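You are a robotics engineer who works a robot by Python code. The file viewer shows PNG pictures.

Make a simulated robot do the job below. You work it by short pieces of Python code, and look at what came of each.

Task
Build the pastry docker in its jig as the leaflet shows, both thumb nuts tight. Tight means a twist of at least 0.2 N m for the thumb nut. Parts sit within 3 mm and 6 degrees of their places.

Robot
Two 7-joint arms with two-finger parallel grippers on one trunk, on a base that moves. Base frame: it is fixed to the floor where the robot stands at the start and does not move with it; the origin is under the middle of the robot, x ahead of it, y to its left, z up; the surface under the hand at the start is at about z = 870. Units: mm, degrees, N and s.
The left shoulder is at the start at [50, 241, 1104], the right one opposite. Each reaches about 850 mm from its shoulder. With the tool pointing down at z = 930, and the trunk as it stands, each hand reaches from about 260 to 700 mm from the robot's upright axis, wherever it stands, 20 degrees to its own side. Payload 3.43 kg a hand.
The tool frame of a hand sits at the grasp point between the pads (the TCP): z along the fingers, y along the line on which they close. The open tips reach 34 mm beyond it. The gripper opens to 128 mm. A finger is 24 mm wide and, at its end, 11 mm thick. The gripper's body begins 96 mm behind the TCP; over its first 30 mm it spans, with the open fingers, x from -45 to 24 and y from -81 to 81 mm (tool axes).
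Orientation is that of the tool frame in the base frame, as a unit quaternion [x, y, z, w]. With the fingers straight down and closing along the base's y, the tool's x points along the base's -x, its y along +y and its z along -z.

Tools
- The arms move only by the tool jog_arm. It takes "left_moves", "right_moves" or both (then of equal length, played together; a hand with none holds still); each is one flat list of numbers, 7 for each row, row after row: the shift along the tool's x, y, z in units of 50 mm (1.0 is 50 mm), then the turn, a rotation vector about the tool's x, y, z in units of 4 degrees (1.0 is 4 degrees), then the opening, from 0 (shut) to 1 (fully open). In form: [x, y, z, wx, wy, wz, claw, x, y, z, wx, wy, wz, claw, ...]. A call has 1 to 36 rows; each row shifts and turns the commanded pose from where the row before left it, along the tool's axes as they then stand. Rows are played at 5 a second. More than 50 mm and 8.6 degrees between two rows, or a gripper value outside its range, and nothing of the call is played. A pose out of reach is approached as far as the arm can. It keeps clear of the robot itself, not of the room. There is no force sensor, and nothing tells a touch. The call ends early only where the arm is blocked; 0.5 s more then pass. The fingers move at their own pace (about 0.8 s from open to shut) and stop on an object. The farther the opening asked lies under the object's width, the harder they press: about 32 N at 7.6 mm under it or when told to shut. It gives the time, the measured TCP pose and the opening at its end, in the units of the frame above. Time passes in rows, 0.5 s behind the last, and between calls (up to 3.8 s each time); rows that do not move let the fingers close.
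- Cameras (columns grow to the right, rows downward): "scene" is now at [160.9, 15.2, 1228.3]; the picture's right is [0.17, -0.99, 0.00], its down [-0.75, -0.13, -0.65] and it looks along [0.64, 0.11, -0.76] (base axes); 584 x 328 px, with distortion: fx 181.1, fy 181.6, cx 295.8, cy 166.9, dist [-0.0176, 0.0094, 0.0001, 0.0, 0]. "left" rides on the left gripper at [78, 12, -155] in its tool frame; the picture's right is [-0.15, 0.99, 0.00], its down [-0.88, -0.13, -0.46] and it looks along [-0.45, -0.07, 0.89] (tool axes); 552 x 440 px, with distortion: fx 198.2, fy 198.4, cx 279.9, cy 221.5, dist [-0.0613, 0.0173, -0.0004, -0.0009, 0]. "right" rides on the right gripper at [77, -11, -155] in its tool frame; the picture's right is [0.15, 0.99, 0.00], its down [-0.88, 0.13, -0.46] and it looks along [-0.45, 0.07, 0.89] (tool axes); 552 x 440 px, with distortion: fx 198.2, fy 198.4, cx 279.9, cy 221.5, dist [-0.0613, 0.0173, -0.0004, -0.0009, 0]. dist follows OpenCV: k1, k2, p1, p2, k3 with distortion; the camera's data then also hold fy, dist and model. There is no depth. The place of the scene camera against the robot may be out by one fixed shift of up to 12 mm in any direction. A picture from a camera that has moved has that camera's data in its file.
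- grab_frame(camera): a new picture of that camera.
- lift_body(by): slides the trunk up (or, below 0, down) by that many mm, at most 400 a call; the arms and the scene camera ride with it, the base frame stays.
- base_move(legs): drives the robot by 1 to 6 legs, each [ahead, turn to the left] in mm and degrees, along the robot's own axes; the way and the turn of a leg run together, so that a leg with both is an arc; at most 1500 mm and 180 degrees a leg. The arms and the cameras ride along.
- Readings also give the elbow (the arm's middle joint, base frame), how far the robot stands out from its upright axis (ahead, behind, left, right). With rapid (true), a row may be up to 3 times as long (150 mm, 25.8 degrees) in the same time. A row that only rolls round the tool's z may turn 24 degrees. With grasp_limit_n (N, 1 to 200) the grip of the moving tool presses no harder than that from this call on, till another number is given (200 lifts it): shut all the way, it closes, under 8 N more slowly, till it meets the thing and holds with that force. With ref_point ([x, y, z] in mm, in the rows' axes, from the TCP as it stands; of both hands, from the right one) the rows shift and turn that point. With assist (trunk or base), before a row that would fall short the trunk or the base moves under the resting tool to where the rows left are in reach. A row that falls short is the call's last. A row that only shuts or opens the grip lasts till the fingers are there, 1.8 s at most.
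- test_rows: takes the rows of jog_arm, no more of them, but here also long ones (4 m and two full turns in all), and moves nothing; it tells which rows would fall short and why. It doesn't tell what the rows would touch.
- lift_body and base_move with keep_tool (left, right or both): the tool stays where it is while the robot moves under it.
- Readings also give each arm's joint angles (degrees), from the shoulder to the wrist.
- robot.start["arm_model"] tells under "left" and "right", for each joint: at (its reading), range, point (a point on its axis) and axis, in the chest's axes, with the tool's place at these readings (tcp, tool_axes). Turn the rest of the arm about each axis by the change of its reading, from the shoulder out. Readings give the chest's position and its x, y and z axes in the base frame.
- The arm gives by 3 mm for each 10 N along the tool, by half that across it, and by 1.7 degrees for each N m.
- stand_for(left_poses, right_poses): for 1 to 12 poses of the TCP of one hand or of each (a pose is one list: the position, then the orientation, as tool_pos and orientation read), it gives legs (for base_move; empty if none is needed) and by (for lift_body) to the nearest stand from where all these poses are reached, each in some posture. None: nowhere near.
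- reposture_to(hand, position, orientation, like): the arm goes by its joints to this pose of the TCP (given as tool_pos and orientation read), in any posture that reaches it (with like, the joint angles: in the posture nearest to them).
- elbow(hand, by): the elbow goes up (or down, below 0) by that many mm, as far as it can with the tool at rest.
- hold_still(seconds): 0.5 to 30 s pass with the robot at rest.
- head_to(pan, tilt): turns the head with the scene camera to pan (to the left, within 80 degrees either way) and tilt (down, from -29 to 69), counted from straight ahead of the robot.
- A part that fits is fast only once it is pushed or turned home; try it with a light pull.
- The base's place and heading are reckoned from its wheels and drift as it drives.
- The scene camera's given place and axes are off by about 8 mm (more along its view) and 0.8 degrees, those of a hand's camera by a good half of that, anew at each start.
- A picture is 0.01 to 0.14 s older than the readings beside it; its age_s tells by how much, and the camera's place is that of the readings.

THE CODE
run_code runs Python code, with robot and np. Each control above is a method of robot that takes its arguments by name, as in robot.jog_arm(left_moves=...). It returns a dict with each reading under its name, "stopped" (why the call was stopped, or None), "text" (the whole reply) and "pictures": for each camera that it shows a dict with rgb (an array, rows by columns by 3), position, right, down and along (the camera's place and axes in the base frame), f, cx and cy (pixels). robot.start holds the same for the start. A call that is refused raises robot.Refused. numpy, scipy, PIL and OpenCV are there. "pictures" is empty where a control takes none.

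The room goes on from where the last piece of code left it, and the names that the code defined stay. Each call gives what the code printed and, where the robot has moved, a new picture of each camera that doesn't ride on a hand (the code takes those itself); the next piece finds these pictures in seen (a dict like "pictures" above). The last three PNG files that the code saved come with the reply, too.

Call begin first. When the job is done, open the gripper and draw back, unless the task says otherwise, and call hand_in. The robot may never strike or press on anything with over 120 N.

Request:
begin()

```text
The code runs in /workdir/runs/start0.
time_s: 0.0
left_tool_pos: [298.3, 224.5, 1168.8]
left_orientation: [0.0, 1.0, 0.0, 0.001]
left_grip_width: 127.9
left_joint angles: [-2.6, 141.9, 41.3, 108.3, -29.7, 96.1, -136.3]
left_elbow: [74.9, 421.4, 1354.9]
right_tool_pos: [302.0, -44.7, 1193.0]
right_orientation: [0.0, 1.0, 0.001, 0.001]
right_grip_width: 128.1
right_joint angles: [126.5, 16.5, -69.5, 91.2, -50.2, 115.2, -89.3]
right_elbow: [284.7, -310.1, 1288.3]
trunk travel left (down, up): [-275.0, 126.0]
robot x, y, heading: [0.6, 1.5, -0.1]
stands out: [360.0, 280.0, 495.0, 377.0]
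chest position: [-0.5, -0.6, 1103.8]
chest axes: [[1.0, 0.0, 0.0], [0.0, 1.0, 0.0], [0.0, 0.0, 1.0]]
head pan, tilt: [9.5, 49.4]
at 0 s; pictures: scene
```

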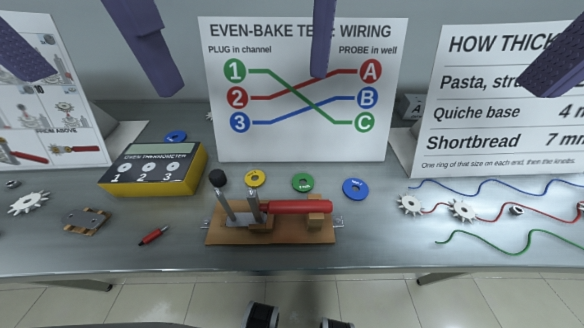

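```python
import json
from PIL import Image
s=robot.start
for k,v in s.items():
    if k not in('pictures',): print(k, v)
print({k:(v if k!='rgb' else v.shape) for k,v in s['pictures']['scene'].items()})
def save(p,name,scale=2):
    im=Image.fromarray(p['rgb']); im=im.resize((im.width*scale,im.height*scale),Image.LANCZOS); im.save(name)
for c in ['scene','left','right']:
    r=robot.grab_frame(camera=c)
    p=r['pictures'][c]
    print(c,{k:v for k,v in p.items() if k!='rgb'})
    save(p,c+'.png',3 if c=='scene' else 2)
```

```text
stopped None
text time_s: 0.0
left_tool_pos: [298.3, 224.5, 1168.8]
left_orientation: [0.0, 1.0, 0.0, 0.001]
left_grip_width: 127.9
left_joint angles: [-2.6, 141.9, 41.3, 108.3, -29.7, 96.1, -136.3]
left_elbow: [74.9, 421.4, 1354.9]
right_tool_pos: [302.0, -44.7, 1193.0]
right_orientation: [0.0, 1.0, 0.001, 0.001]
right_grip_width: 128.1
right_joint angles: [126.5, 16.5, -69.5, 91.2, -50.2, 115.2, -89.3]
right_elbow: [284.7, -310.1, 1288.3]
trunk travel left (down, up): [-275.0, 126.0]
robot x, y, heading: [0.6, 1.5, -0.1]
stands out: [360.0, 280.0, 495.0, 377.0]
chest position: [-0.5, -0.6, 1103.8]
chest axes: [[1.0, 0.0, 0.0], [0.0, 1.0, 0.0], [0.0, 0.0, 1.0]]
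head pan, tilt: [9.5, 49.4]
time_s 0.0
left_tool_pos [298.3, 224.5, 1168.8]
left_orientation [0.0, 1.0, 0.0, 0.001]
left_grip_width 127.9
left_joint angles [-2.6, 141.9, 41.3, 108.3, -29.7, 96.1, -136.3]
left_elbow [74.9, 421.4, 1354.9]
right_tool_pos [302.0, -44.7, 1193.0]
right_orientation [0.0, 1.0, 0.001, 0.001]
right_grip_width 128.1
right_joint angles [126.5, 16.5, -69.5, 91.2, -50.2, 115.2, -89.3]
right_elbow [284.7, -310.1, 1288.3]
trunk travel left (down, up) [-275.0, 126.0]
robot x, y, heading [0.6, 1.5, -0.1]
stands out [360.0, 280.0, 495.0, 377.0]
chest position [-0.5, -0.6, 1103.8]
chest axes [[1.0, 0.0, 0.0], [0.0, 1.0, 0.0], [0.0, 0.0, 1.0]]
head pan, tilt [9.5, 49.4]
arm_model {'left': {'at': [-2.61, 141.91, 41.3, 108.32, -29.72, 96.1, -136.25], 'range': [[-66.0, 170.0], [-23.0, 147.0], [-147.0, 147.0], [2.0, 144.0], [-164.0, 164.0], [-115.0, 115.0], [-172.0, 172.0]], 'point': [[50.0, 176.8, 0.0], [50.0, 241.2, 0.0], [53.3, 298.5, 73.1], [76.5, 422.0, 251.2], [151.0, 364.5, 278.7], [297.7, 224.4, 300.4], [297.7, 224.4, 245.4]], 'axis': [[0.0, -1.0, 0.0], [0.999, 0.0, -0.0455], [-0.0358, -0.6169, -0.7862], [0.6381, 0.5913, -0.4931], [-0.7189, 0.6869, -0.1066], [0.6909, 0.723, -0.0002], [-0.0001, 0.0004, 1.0]], 'slides': [False, False, False, False, False, False, False], 'tcp': [297.7, 224.3, 64.4], 'tool_axes': [[-1.0, -0.0008, -0.0001], [-0.0008, 1.0, -0.0004], [0.0001, -0.0004, -1.0]]}, 'right': {'at': [126.51, 16.5, -69.53, 91.22, -50.18, 115.16, -89.32], 'range': [[-66.0, 170.0], [-23.0, 147.0], [-147.0, 147.0], [2.0, 144.0], [-164.0, 164.0], [-115.0, 115.0], [-172.0, 172.0]], 'point': [[50.0, -176.7, 0.0], [50.0, -241.1, 0.0], [121.7, -267.6, 53.1], [289.0, -311.2, 185.6], [303.4, -229.7, 238.2], [301.2, -45.3, 325.4], [301.3, -45.2, 270.4]], 'axis':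 [[0.0, -1.0, 0.0], [0.595, 0.0, -0.8038], [0.7707, -0.284, 0.5705], [-0.6372, -0.3354, 0.6939], [-0.0108, 0.9041, 0.4271], [-0.9999, -0.0114, -0.001], [0.0009, 0.0021, -1.0]], 'slides': [False, False, False, False, False, False, False], 'tcp': [301.4, -44.8, 89.4], 'tool_axes': [[-1.0, 0.0005, -0.0009], [0.0004, 1.0, 0.0021], [0.0009, 0.0021, -1.0]]}}
{'position': array([ 160.9,   15.2, 1228.3]), 'right': array([ 0.1652, -0.9863,  0.    ]), 'down': array([-0.7491, -0.1255, -0.6504]), 'along': array([ 0.6415,  0.1074, -0.7596]), 'f': 181.1, 'cx': 295.8, 'cy': 166.9, 'fy': 181.6, 'dist': array([-0.0176,  0.0094,  0.0001,  0.    ,  0.    ]), 'model': 'radial', 'age_s': 0.021, 'rgb': (328, 584, 3)}
scene {'position': array([ 160.9,   15.2, 1228.3]), 'right': array([ 0.1652, -0.9863,  0.    ]), 'down': array([-0.7491, -0.1255, -0.6504]), 'along': array([ 0.6415,  0.1074, -0.7596]), 'f': 181.1, 'cx': 295.8, 'cy': 166.9, 'fy': 181.6, 'dist': array([-0.0176,  0.0094,  0.0001,  0.    ,  0.    ]), 'model': 'radial', 'age_s': 0.021}
left {'position': array([ 219.5,  235.4, 1325.5]), 'right': array([ 1.456e-01,  9.893e-01, -5.000e-04]), 'down': array([ 0.8805, -0.1294,  0.456 ]), 'along': array([ 0.451 , -0.0668, -0.89  ]), 'f': 198.2, 'cx': 279.9, 'cy': 221.5, 'fy': 198.4, 'dist': array([-0.0613,  0.0173, -0.0004, -0.0009,  0.    ]), 'model': 'radial', 'age_s': 0.043}
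right {'position': array([ 222.9,  -56.2, 1348.2]), 'right': array([-0.1462,  0.9893,  0.0021]), 'down': array([0.8807, 0.1291, 0.4557]), 'along': array([ 0.4506,  0.0684, -0.8902]), 'f': 198.2, 'cx': 279.9, 'cy': 221.5, 'fy': 198.4, 'dist': array([-0.0613,  0.0173, -0.0004, -0.0009,  0.    ]), 'model': 'radial', 'age_s': 0.021}
at 0 s; pictures: scene.png, left.png, right.png
```

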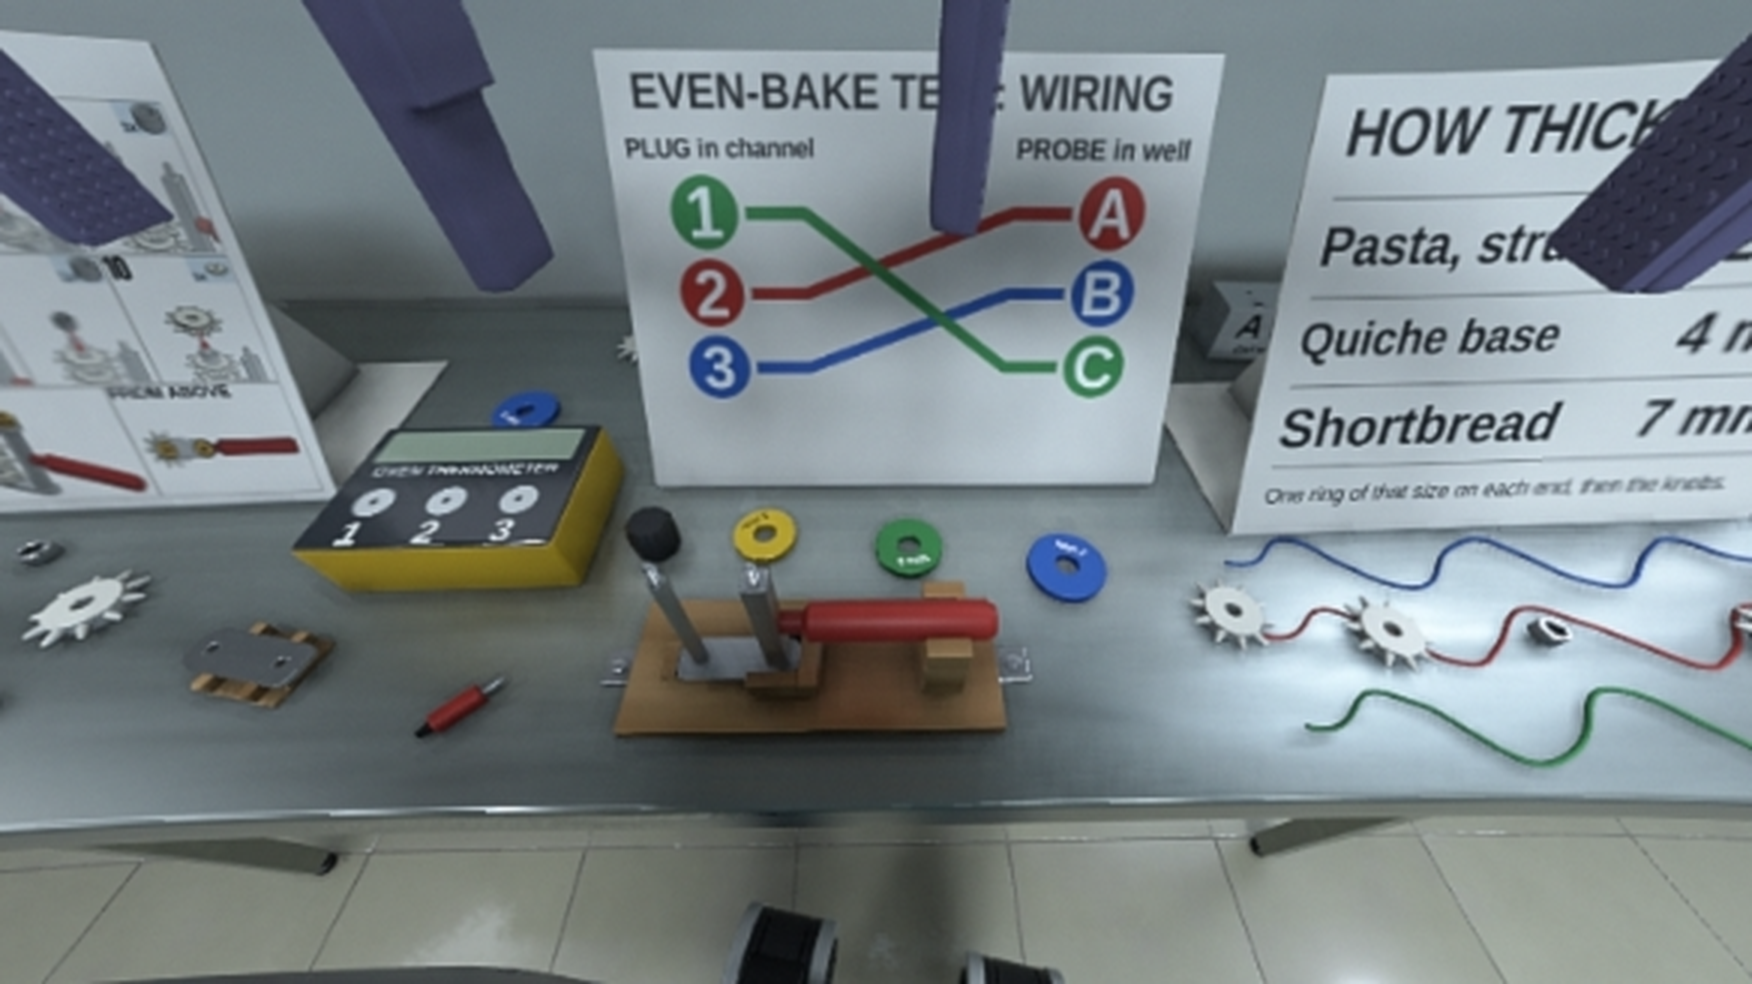

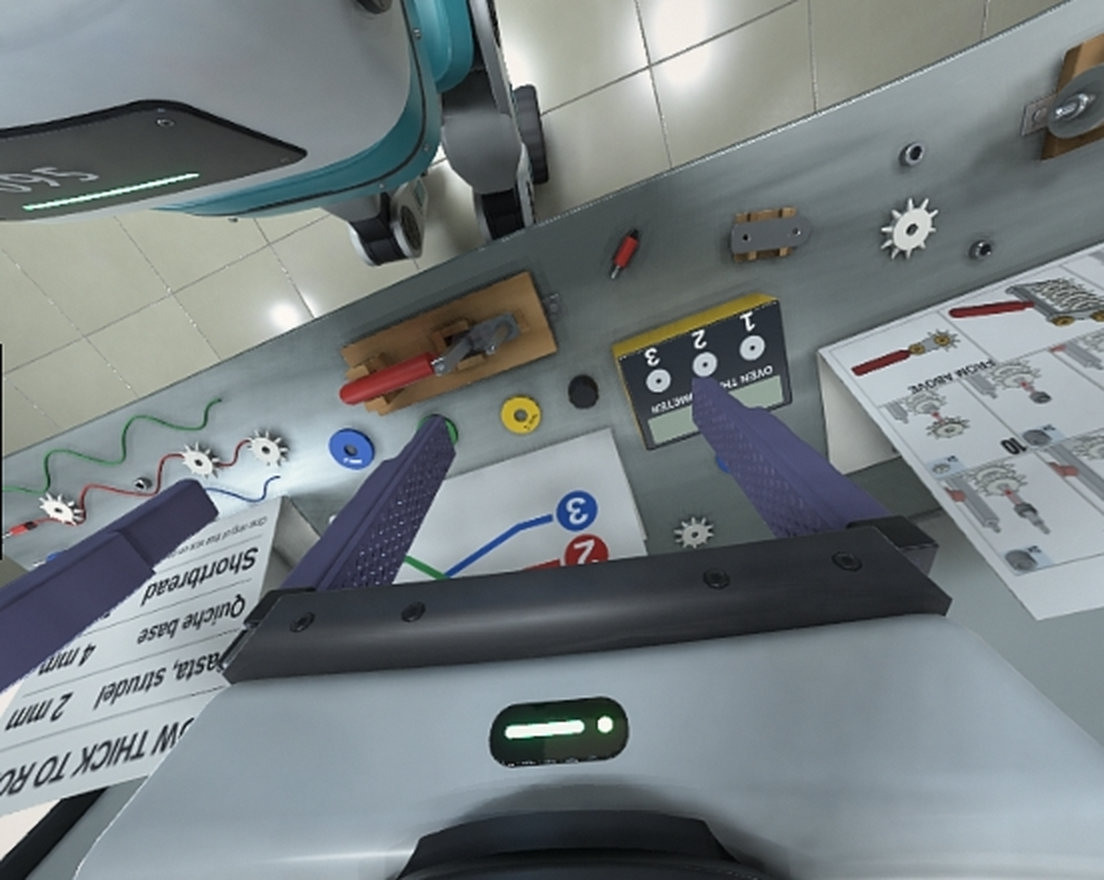

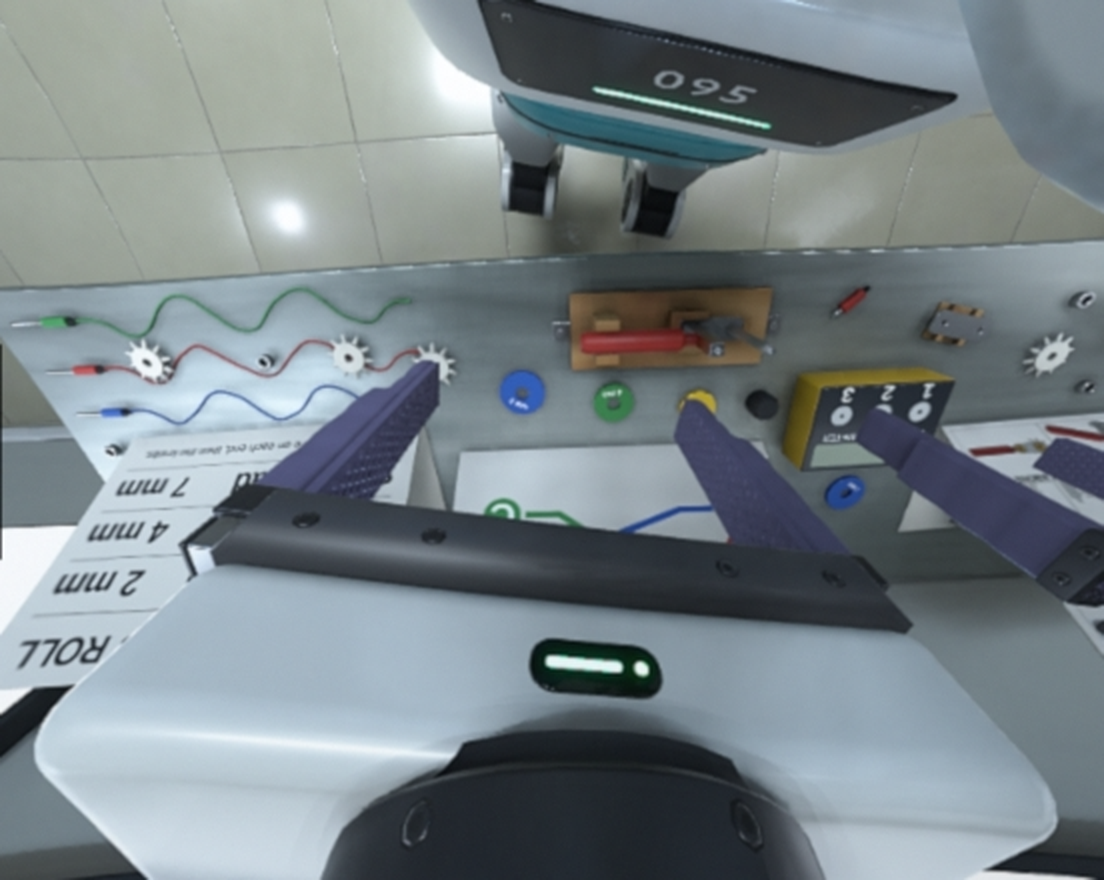

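```python
import cv2
from scipy.spatial.transform import Rotation as R
def grab(c):
    r=robot.grab_frame(camera=c); return r['pictures'][c]
for i,(pan,tilt) in enumerate([(50,40),(75,45),(-45,45)]):
    r=robot.head_to(pan=pan,tilt=tilt)
    p=grab('scene'); save(p,f's{i}.png',3)
    print({k:v for k,v in p.items() if k!='rgb'})
print(r['text'])
```

```text
{'position': array([ 135.9,   78.3, 1244.5]), 'right': array([ 0.765, -0.644,  0.   ]), 'down': array([-0.4131, -0.4908, -0.7671]), 'along': array([ 0.494 ,  0.5869, -0.6415]), 'f': 181.1, 'cx': 295.8, 'cy': 166.9, 'fy': 181.6, 'dist': array([-0.0176,  0.0094,  0.0001,  0.    ,  0.    ]), 'model': 'radial', 'age_s': 0.019}
{'position': array([  95.1,   93.8, 1235.4]), 'right': array([ 0.9661, -0.258 ,  0.    ]), 'down': array([-0.1827, -0.6841, -0.7062]), 'along': array([ 0.1822,  0.6823, -0.708 ]), 'f': 181.1, 'cx': 295.8, 'cy': 166.9, 'fy': 181.6, 'dist': array([-0.0176,  0.0094,  0.0001,  0.    ,  0.    ]), 'model': 'radial', 'age_s': 0.037}
{'position': array([ 138.7,  -68.8, 1235.5]), 'right': array([-0.7077, -0.7065,  0.    ]), 'down': array([-0.4999,  0.5007, -0.7066]), 'along': array([ 0.4993, -0.5001, -0.7076]), 'f': 181.1, 'cx': 295.8, 'cy': 166.9, 'fy': 181.6, 'dist': array([-0.0176,  0.0094,  0.0001,  0.    ,  0.    ]), 'model': 'radial', 'age_s': 0.036}
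time_s: 5.7
left_tool_pos: [298.3, 224.5, 1168.8]
left_orientation: [0.0, 1.0, 0.0, 0.001]
left_grip_width: 127.9
left_joint angles: [-2.6, 141.9, 41.3, 108.3, -29.7, 96.1, -136.3]
left_elbow: [74.9, 421.4, 1354.9]
right_tool_pos: [302.0, -44.7, 1193.0]
right_orientation: [0.0, 1.0, 0.001, 0.001]
right_grip_width: 128.1
right_joint angles: [126.5, 16.5, -69.5, 91.2, -50.2, 115.2, -89.3]
right_elbow: [284.7, -310.1, 1288.3]
trunk travel left (down, up): [-275.0, 126.0]
robot x, y, heading: [0.6, 1.5, -0.1]
stands out: [360.0, 280.0, 495.0, 377.0]
chest position: [-0.5, -0.6, 1103.8]
chest axes: [[1.0, 0.0, 0.0], [0.0, 1.0, 0.0], [0.0, 0.0, 1.0]]
head pan, tilt: [-45.0, 45.0]
at 6 s; pictures: scene, s0.png, s1.png, s2.png
```

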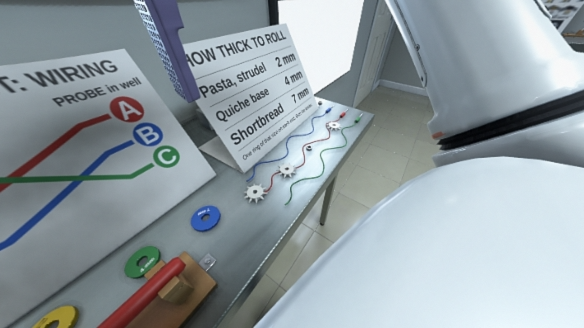

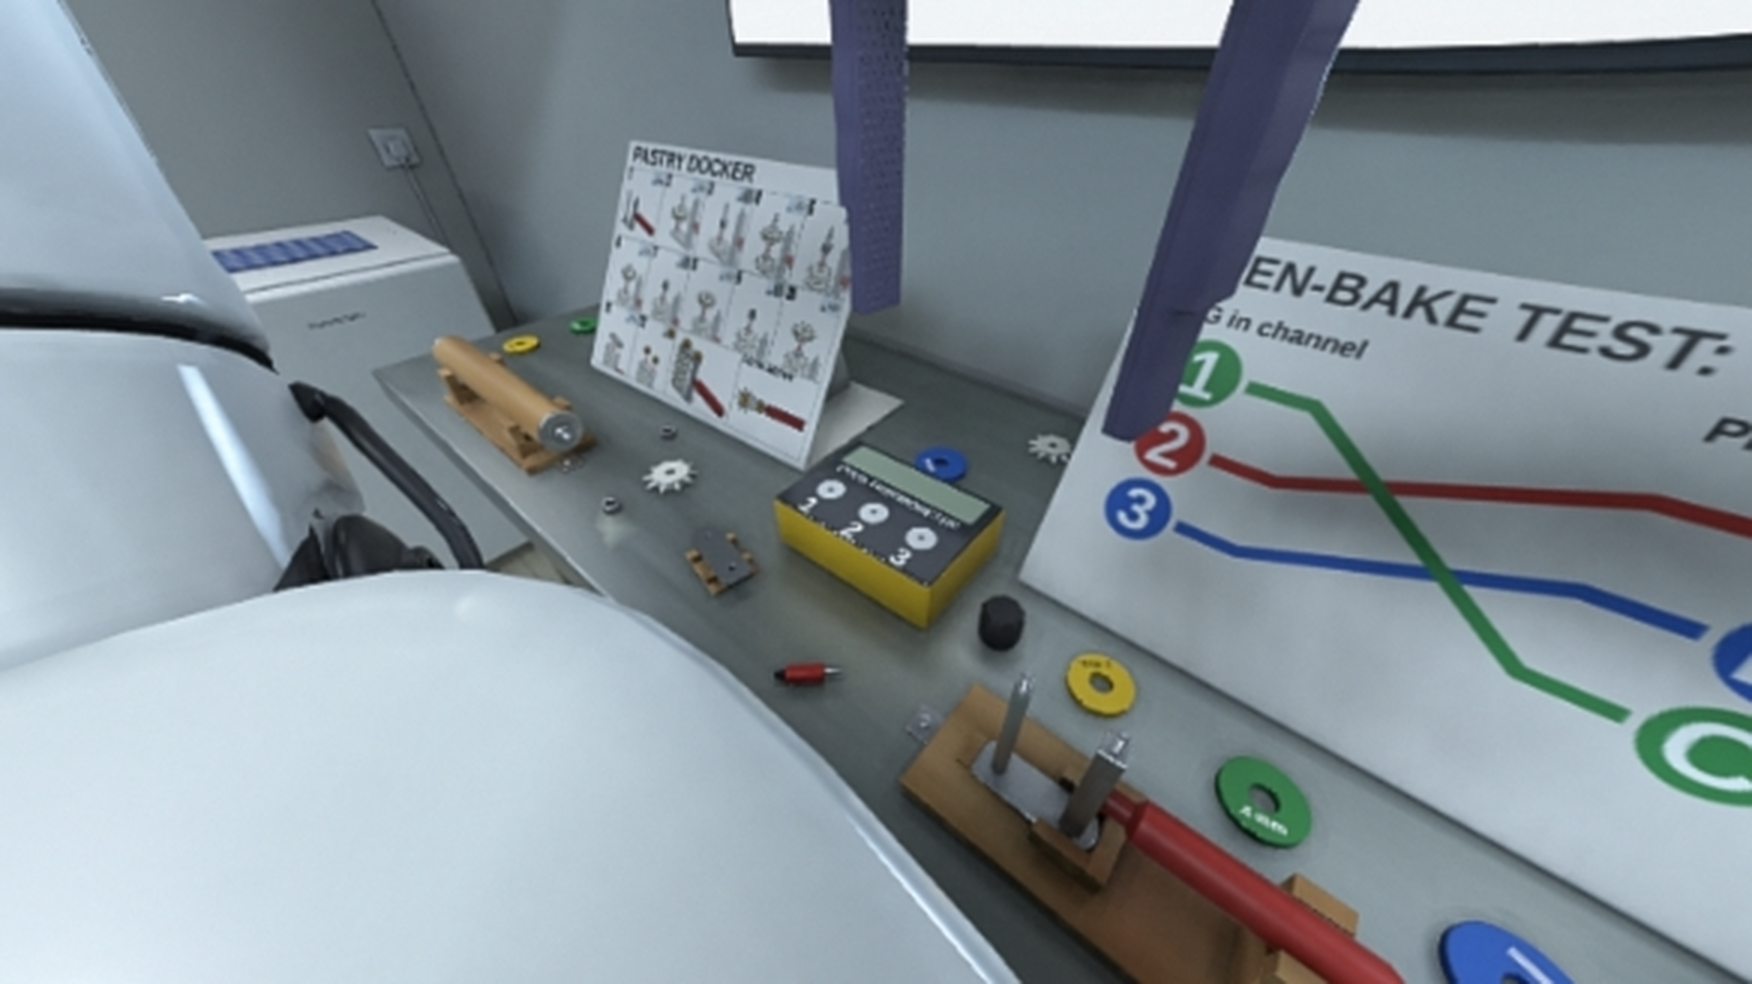

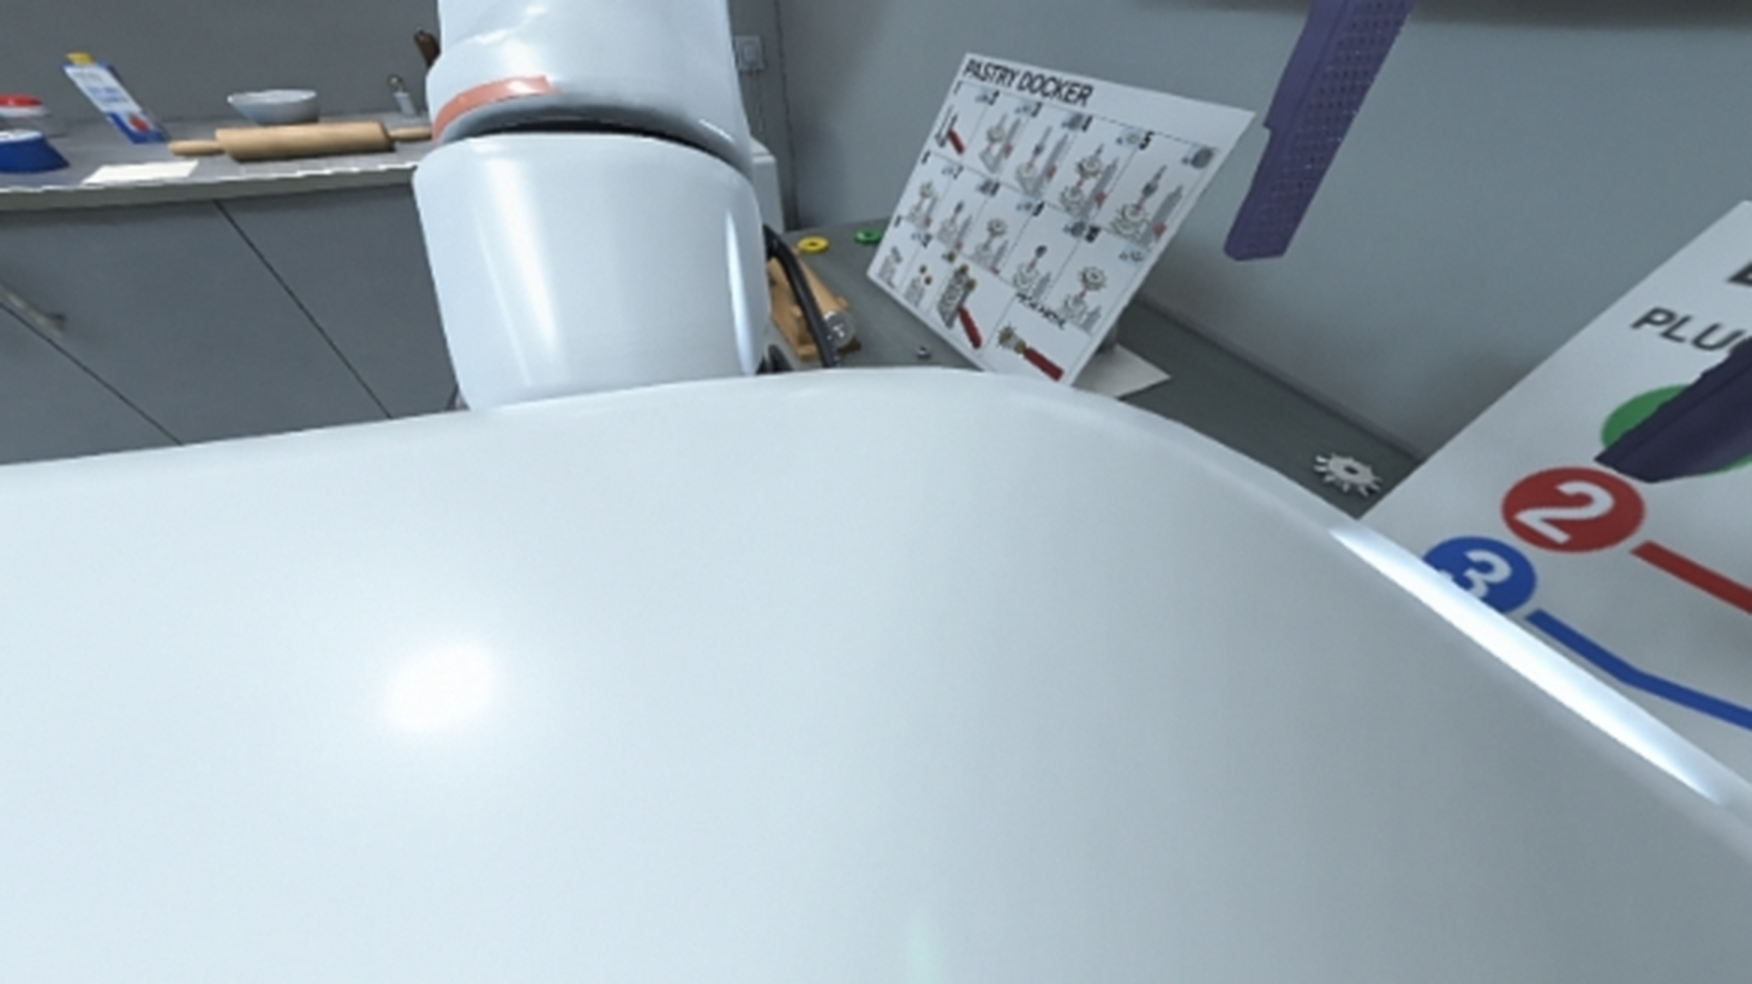

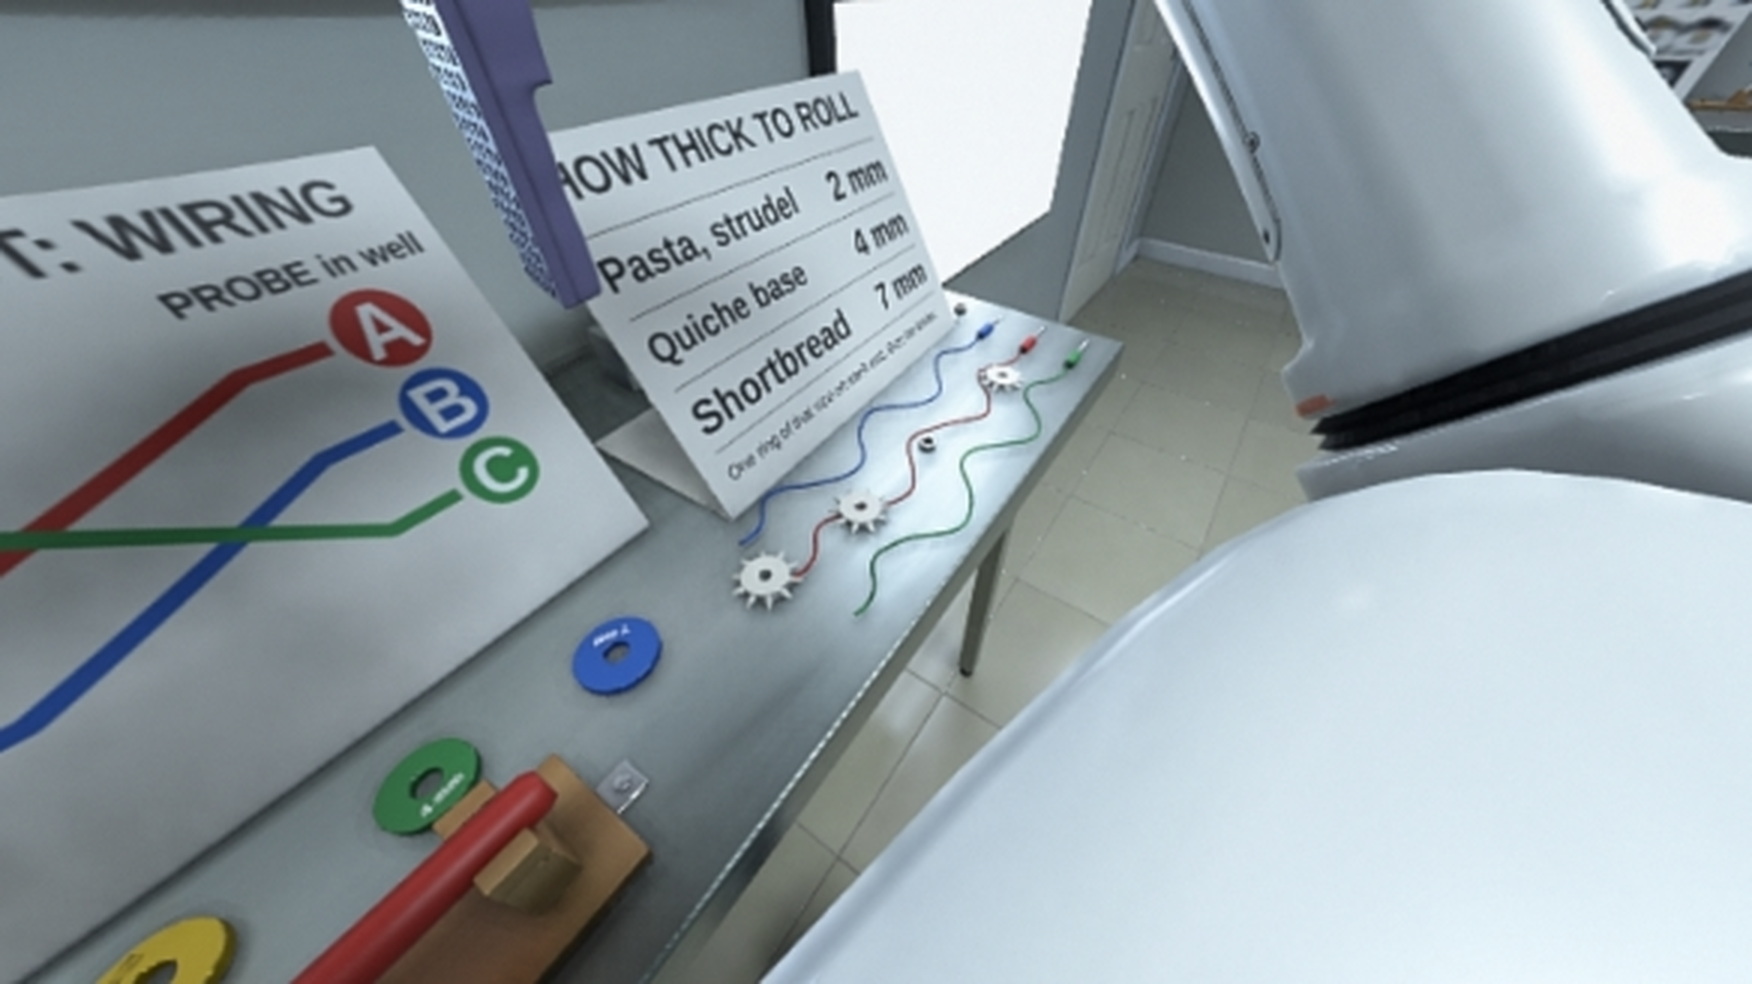

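```python
np.set_printoptions(precision=1,suppress=True,linewidth=150)
def KD(p):
    return np.array([[p['f'],0,p['cx']],[0,p['fy'],p['cy']],[0,0,1.]]),np.array(p['dist'],float)
def Rc(p):
    M=np.array([p['right'],p['down'],p['along']],float).T
    u,_,vt=np.linalg.svd(M); return u@vt
def ray(p,uv):
    K,D=KD(p)
    n=cv2.undistortPointsIter(np.array(uv,float).reshape(-1,1,2),K,D,None,None,(cv2.TERM_CRITERIA_COUNT|cv2.TERM_CRITERIA_EPS,50,1e-9)).reshape(-1,2)
    d=np.c_[n,np.ones(len(n))]@Rc(p).T
    return d/np.linalg.norm(d,axis=1)[:,None]
def onz(p,uv,z=870):
    d=ray(p,uv); o=np.array(p['position'],float)
    return np.squeeze(o+d*((z-o[2])/d[:,2])[:,None])
def proj(p,X):
    K,D=KD(p); X=np.array(X,float).reshape(-1,3)
    c=(X-np.array(p['position']))@Rc(p)
    uv,_=cv2.projectPoints(c,np.zeros(3),np.zeros(3),K,D)
    return np.squeeze(uv)
def tri(obs):
    A=np.zeros((3,3));b=np.zeros(3);L=[]
    for p,uv in obs:
        d=ray(p,uv)[0];o=np.array(p['position'],float);M=np.eye(3)-np.outer(d,d);A+=M;b+=M@o;L.append((M,o))
    X=np.linalg.solve(A,b); return X,[round(float(np.linalg.norm(M@(X-o))),2) for M,o in L]
def topview(p,x0,x1,y0,y1,z=870,res=1.0):
    xs=np.arange(x1,x0,-res); ys=np.arange(y1,y0,-res)
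    X,Y=np.meshgrid(xs,ys,indexing='ij')
    P=np.c_[X.ravel(),Y.ravel(),np.full(X.size,z)]
    c=(P-np.array(p['position']))@Rc(p)
    n=c[:,:2]/c[:,2:3]; r2=(n**2).sum(1); k1,k2,p1,p2,k3=p['dist']
    f=1+k1*r2+k2*r2**2+k3*r2**3
    xd=n[:,0]*f+2*p1*n[:,0]*n[:,1]+p2*(r2+2*n[:,0]**2); yd=n[:,1]*f+p1*(r2+2*n[:,1]**2)+2*p2*n[:,0]*n[:,1]
    u=xd*p['f']+p['cx']; v=yd*p['fy']+p['cy']; u[c[:,2]<1]=-100
    return cv2.remap(p['rgb'],u.reshape(X.shape).astype('f4'),v.reshape(X.shape).astype('f4'),cv2.INTER_CUBIC)
robot.head_to(pan=50,tilt=40); pA=grab('scene')
for n,uv in dict(leafBL=(590,365),leafBR=(803,468),wheelL=(668,476),sp1=(668,431),sp2=(611,506),plate=(720,560),wheelback=(1050,447),wirBL=(1020,580),therm1=(925,628),pinjig=(530,475),tablec=(372,372)).items():
    print(n,onz(pA,np.array(uv)/3))
p0=robot.start['pictures']['scene']
for n,uv in dict(jigFL=(615,735),jigFR=(1005,730),axlebase=(697,660),post=(772,662),w1=(1232,610),w2=(1390,630),sp=(1550,630),wirBL=(657,487),wirBR=(1153,485),edge1=(100,822),edge2=(1700,800),back=(400,305),thickBL=(1232,533)).items():
    print(n,onz(p0,np.array(uv)/3))
```

```text
leafBL [280.2 965.9 870. ]
leafBR [386.  529.9 870. ]
wheelL [259.5 616.  870. ]
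sp1 [297.5 707.1 870. ]
sp2 [191.4 604.4 870. ]
plate [244.5 456.9 870. ]
wheelback [640.8 372.8 870. ]
wirBL [443.8 257.3 870. ]
therm1 [340.6 274.1 870. ]
pinjig [138.4 720.  870. ]
tablec [  18.7 1156.   870. ]
jigFL [241.5 204.7 870. ]
jigFR [286.  -40.2 870. ]
axlebase [298.  172.6 870. ]
post [305.4 120.6 870. ]
w1 [ 400.5 -204.9  870. ]
w2 [ 402.2 -314.7  870. ]
sp [ 421.6 -427.8  870. ]
wirBL [445.4 270.7 870. ]
wirBR [ 520.9 -165.2  870. ]
edge1 [150.9 470.6 870. ]
edge2 [ 315.4 -440.9  870. ]
back [683.  729.9 870. ]
thickBL [ 476.1 -222.3  870. ]
at 8 s; pictures: scene
```

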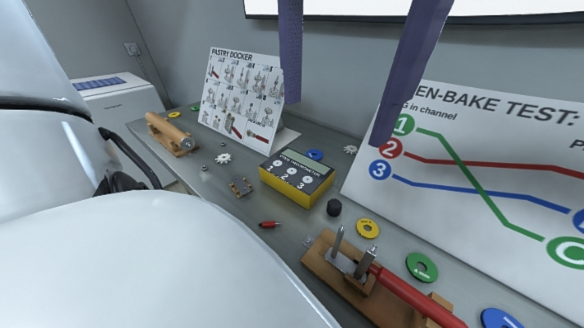

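```python
from scipy.optimize import least_squares
AM=robot.start['arm_model']
LAST={'r':None}
def st():
    r=robot.grab_frame(camera='scene'); return r
r=st(); print([k for k in r.keys()]); print(r['text'])
def FK(h,q,full=False):
    m=AM[h]; Rm=np.eye(3); t=np.zeros(3); pts=[]
    for i in range(7):
        a=np.array(m['axis'][i]); a=a/np.linalg.norm(a); pt=np.array(m['point'][i])
        pts.append(Rm@pt+t)
        Ri=R.from_rotvec(a*np.radians(q[i]-m['at'][i])).as_matrix()
        t=Rm@(pt-Ri@pt)+t; Rm=Rm@Ri
    P=Rm@np.array(m['tcp'])+t; O=Rm@np.array(m['tool_axes']).T
    return (P,O,np.array(pts)) if full else (P,O)
def IK(h,P,O,q0,chest=np.array([0,0,1104.]),w=0.02,margin=4):
    rg=np.array(AM[h]['range']); lo=rg[:,0]+margin; hi=rg[:,1]-margin
    q0=np.clip(q0,lo+1e-3,hi-1e-3)
    def f(q):
        p,o=FK(h,q); return np.r_[p+chest-P, R.from_matrix(O.T@o).as_rotvec()*300, w*(q-q0)]
    s=least_squares(f,q0,bounds=(lo,hi),max_nfev=100)
    return s.x,np.linalg.norm(s.fun[:3]),np.linalg.norm(s.fun[3:6])/300*57.3
def Odown(yaw=0,tilt=0):
    # fingers down, tool x toward the robot at yaw 0; tilt>0 swings the fingers forward (toward -tool x)
    return R.from_euler('z',yaw,degrees=True).as_matrix()@np.diag([-1.,1,-1])@R.from_euler('y',-tilt,degrees=True).as_matrix()
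print(Odown(0,60))
def quat(O): return list(map(float,R.from_matrix(O).as_quat()))
```

```text
['stopped', 'text', 'taken', 'pictures']
taken
[[-0.5  0.   0.9]
 [ 0.   1.   0. ]
 [-0.9  0.  -0.5]]
at 8 s; pictures: none, as the robot has not moved
```

```python
def upd(r):
    LAST['r']=r
    if r.get('stopped'): print('STOPPED:',r['stopped'])
    return r
def st(): return upd(robot.hold_still(seconds=0.5))
def pose(h):
    r=LAST['r']; return np.array(r[h+'_tool_pos'],float),R.from_quat(r[h+'_orientation']).as_matrix()
def jq(h): return np.array(LAST['r'][h+'_joint angles'],float)
def chest(): return np.array(LAST['r']['chest position'],float)
def gw(h): return LAST['r'][h+'_grip_width']
st()
GRIP={'left':1.0,'right':1.0}
def mkrows(P0,O0,way,g0,step=25,rstep=6):
    # way: list of (P,O,g)
    rows=[];P=P0.copy();O=O0.copy()
    for (P1,O1,g) in way:
        P1=np.array(P1,float)
        rv=R.from_matrix(O.T@O1).as_rotvec(degrees=True)
        n=max(1,int(np.ceil(max(np.linalg.norm(P1-P)/step,np.linalg.norm(rv)/rstep)-1e-6)))
        d=(P1-P)/n
        for k in range(n):
            rows.append(list(O.T@d/50)+list(rv/n/4)+[g])
            O=O@R.from_rotvec(rv/n,degrees=True).as_matrix();P=P+d
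    return rows
def flat(rows): return [float(x) for r in rows for x in r]
def test(h,way,step=25,rstep=6):
    P,O=pose(h); rows=mkrows(P,O,[(a,b,GRIP[h]) for a,b in way],GRIP[h],1e4,170)
    r=robot.test_rows(**{h+'_moves':flat(rows)}); return r['text']
for tilt in (50,60,70):
  for tcp in ([270,720,1080],[250,640,1080]):
    O=Odown(13.6,tilt)
    q,e,ea=IK('left',np.array(tcp),O,jq('left'))
    print(tilt,tcp,q,round(e,1),round(ea,1),FK('left',q,True)[2][[3,5]]+chest())
print(test('left',[([270,500,1170],Odown(13.6,30)),([250,700,1100],Odown(13.6,65))]))
```

```text
50 [270, 720, 1080] [  82.2  129.9  -65.   110.4  -90.    56.  -168. ] 48.0 14.1 [[-132.4  490.2 1137. ]
 [ 137.3  591.6 1223. ]]
50 [250, 640, 1080] [ 104.2  130.4  -66.   120.6  -90.    76.7 -168. ] 35.3 8.9 [[-133.8  488.5 1065.6]
 [ 105.4  544.2 1239. ]]
60 [270, 720, 1080] [  75.   137.5  -71.9  114.8  -90.    31.3 -168. ] 44.2 13.8 [[-157.2  464.  1165.6]
 [ 116.   588.3 1182.2]]
60 [250, 640, 1080] [  93.6  141.1  -69.9  126.3  -90.    51.  -168. ] 35.7 9.8 [[-179.8  450.  1095.9]
 [  89.3  534.2 1200.2]]
70 [270, 720, 1080] [  62.8  142.3  -80.7  116.4  -90.     0.7 -168. ] 39.9 12.7 [[-156.5  445.7 1213.1]
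 [  94.1  591.9 1134.4]]
70 [250, 640, 1080] [  97.6  143.   -76.8  127.6  -95.4   39.8 -168. ] 42.0 9.6 [[-184.9  442.7 1077. ]
 [  85.2  536.4 1170.4]]
left hand would fall short: row 2 (row 2: joint 7 at its end (1 is at the shoulder); short by 123.0 mm and 20.0 degrees; another posture of the arm reaches the last pose; with assist the robot looks for a place from which the rows are in reach)
at 9 s; pictures: scene
```

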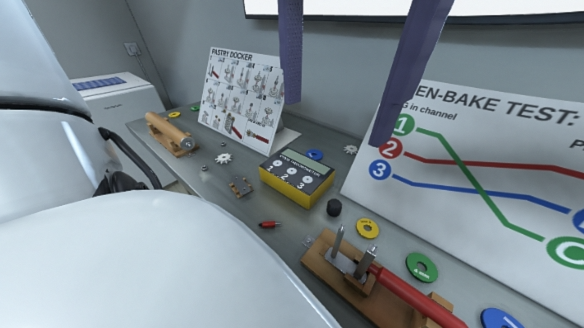

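```python
def pathIK(h,way,q=None,P=None,O=None,n=6,verbose=True,ch=None):
    q=jq(h) if q is None else q
    if P is None: P,O=pose(h)
    ch=chest() if ch is None else ch
    for P1,O1 in way:
        P1=np.array(P1,float); rv=R.from_matrix(O.T@O1).as_rotvec(); worst=0
        for k in range(1,n+1):
            q,e,ea=IK(h,P+(P1-P)*k/n,O@R.from_rotvec(rv*k/n).as_matrix(),q,ch); worst=max(worst,e)
        pts=FK(h,q,True)[2]+ch
        if verbose: print(P1,'q',q,'err',round(worst,1),'elbow',pts[3],'wrist',pts[5])
        P,O=P1,O1
    return q
way=[([290,350,1200],Odown(90)),([280,450,1200],Odown(170)),([280,600,1120],Odown(193.6,-40)),([270,720,1040],Odown(193.6,-75))]
pathIK('left',way)
print(test('left',way))
```

```text
[ 290.  350. 1200.] q [ 13.3 143.   13.4  99.6 -32.  103.  -73.1] err 0.0 elbow [  10.8  423.4 1351.8] wrist [ 290.  350. 1436.]
[ 280.  450. 1200.] q [ 17.5 143.   -3.3  91.2 -37.6 104.6 -11.9] err 0.0 elbow [  -5.8  428.  1345.2] wrist [ 280.  450. 1436.]
[ 280.  600. 1120.] q [ 60.  139.  -46.9 108.7 -57.7  62.4  -5.4] err 0.0 elbow [-137.9  455.2 1227.6] wrist [ 132.6  564.3 1300.8]
[ 270.  720. 1040.] q [106.4 138.8 -90.4  99.2 -55.4  38.2 -46. ] err 0.0 elbow [-161.6  459.7 1041.2] wrist [  48.4  666.4 1101.1]
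every row is in reach
at 9 s; pictures: scene
```

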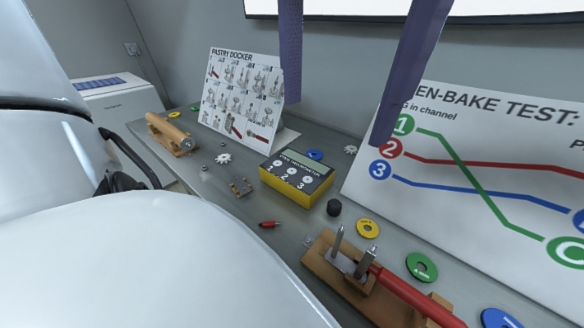

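```python
def move(h,way,step=30,rstep=7,g=None,verbose=True,**kw):
    # way: list of (P,O) or (P,O,g)
    P,O=pose(h)
    if g is not None: GRIP[h]=g
    w=[]
    for x in way:
        if len(x)==3: GRIP[h]=x[2]
        w.append((x[0],x[1],GRIP[h]))
    rows=mkrows(P,O,w,GRIP[h],step,rstep)
    for i in range(0,len(rows),36):
        r=upd(robot.jog_arm(**{h+'_moves':flat(rows[i:i+36])},**kw))
        if r['stopped']: print(r['text']); break
    P,O=pose(h); e=P-np.array(w[-1][0]); ea=R.from_matrix(O@w[-1][1].T).as_rotvec(degrees=True)
    if verbose: print(h,'at',P,'err',e,'ang',ea,'grip',gw(h),'q',jq(h),'chest z',chest()[2],'t',r['time_s'])
    return r
def snap(c,name,scale=2):
    p=grab(c); save(p,name+'.png',scale); PIC[name]=p; return p
PIC={}
r=move('left',way[:2]); print(r['text'])
snap('left','l0')
move('left',way[2:3]); snap('left','l1')
```

```text
left at [ 281.3  448.8 1199.5] err [ 1.3 -1.2 -0.5] ang [0.  0.1 0. ] grip 127.9 q [ 17.7 138.2   1.4  91.8 -41.1 107.5  -7.7] chest z 1106.0 t 14.2
time_s: 14.2
left_tool_pos: [281.3, 448.8, 1199.5]
left_orientation: [0.996, -0.087, -0.001, 0.0]
left_grip_width: 127.9
left_joint angles: [17.7, 138.2, 1.4, 91.8, -41.1, 107.5, -7.7]
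left_elbow: [-1.6, 447.8, 1330.2]
right_tool_pos: [302.0, -44.8, 1192.9]
right_orientation: [0.0, 1.0, 0.001, 0.001]
right_grip_width: 128.1
right_joint angles: [126.4, 16.6, -69.6, 91.5, -50.2, 115.0, -89.2]
right_elbow: [291.9, -312.5, 1287.5]
left joints allow a turn about the tool's z of: [170.0, -180.0]
trunk travel left (down, up): [-275.0, 126.0]
robot x, y, heading: [0.6, 1.5, -0.1]
stands out: [379.0, 280.0, 531.0, 377.0]
chest position: [0.1, -0.7, 1106.0]
chest axes: [[1.0, 0.0, 0.0], [0.0, 1.0, 0.0002], [0.0, -0.0002, 1.0]]
head pan, tilt: [50.1, 39.9]
left at [ 277.7  600.7 1120.4] err [-2.3  0.7  0.4] ang [ 0.  -0.  -0.3] grip 127.9 q [ 69.6 133.2 -47.  108.9 -65.7  70.5  -1.3] chest z 1106.0 t 16.1
at 16 s; pictures: scene, l0.png, l1.png
```

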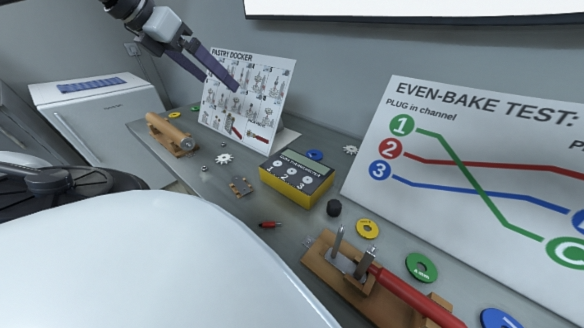

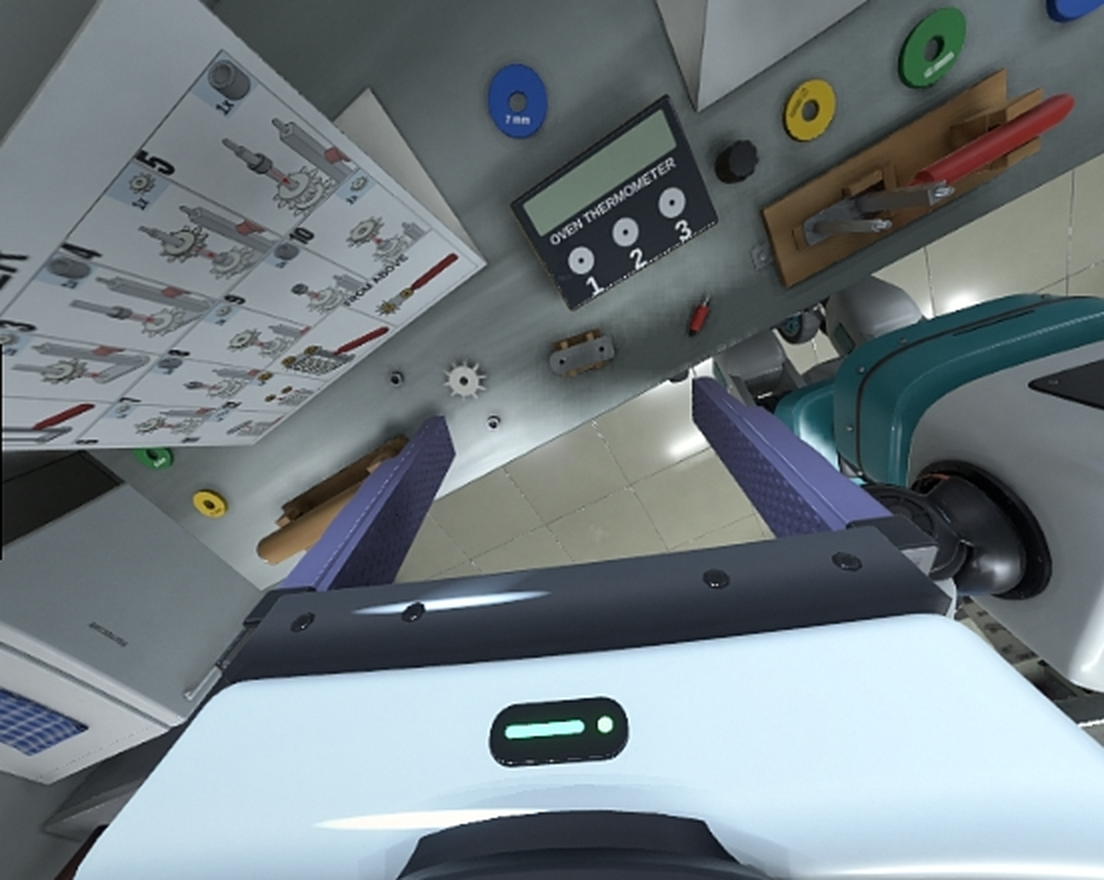

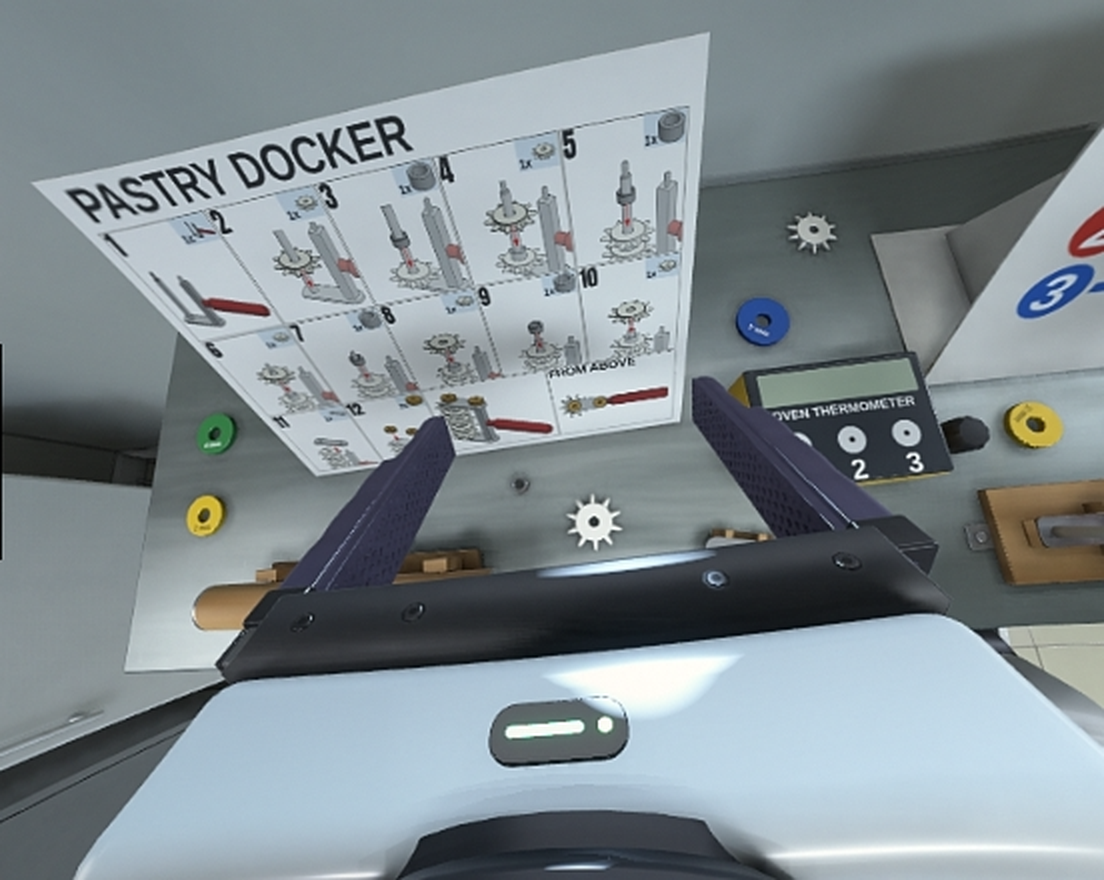

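```python
l1=PIC['l1']; pS=seen['scene']
C={}
for n,a,b in [('TL',(32,182),(210,47)),('TR',(710,33),(296,60)),('BL',(317,476),(196.5,121.5)),('BR',(681,421),(267.5,156))]:
    X,e=tri([(l1,np.array(a)/2),(pS,b)]); C[n]=X; print(n,X,e)
move('left',way[3:4]); snap('left','l2',3)
```

```text
TL [ 389.2  882.8 1156.3] [10.12, 10.12]
TR [ 516.9  541.2 1138.1] [10.77, 10.77]
BL [262.5 873.3 911.5] [2.37, 2.37]
BR [365.4 504.6 891.6] [5.75, 5.75]
left at [ 271.7  719.5 1039.5] err [ 1.7 -0.5 -0.5] ang [-0.1  0.   0.1] grip 127.9 q [112.7 138.9 -91.1  99.3 -62.1  41.6 -42.5] chest z 1105.9 t 17.6
at 18 s; pictures: scene, l2.png
```

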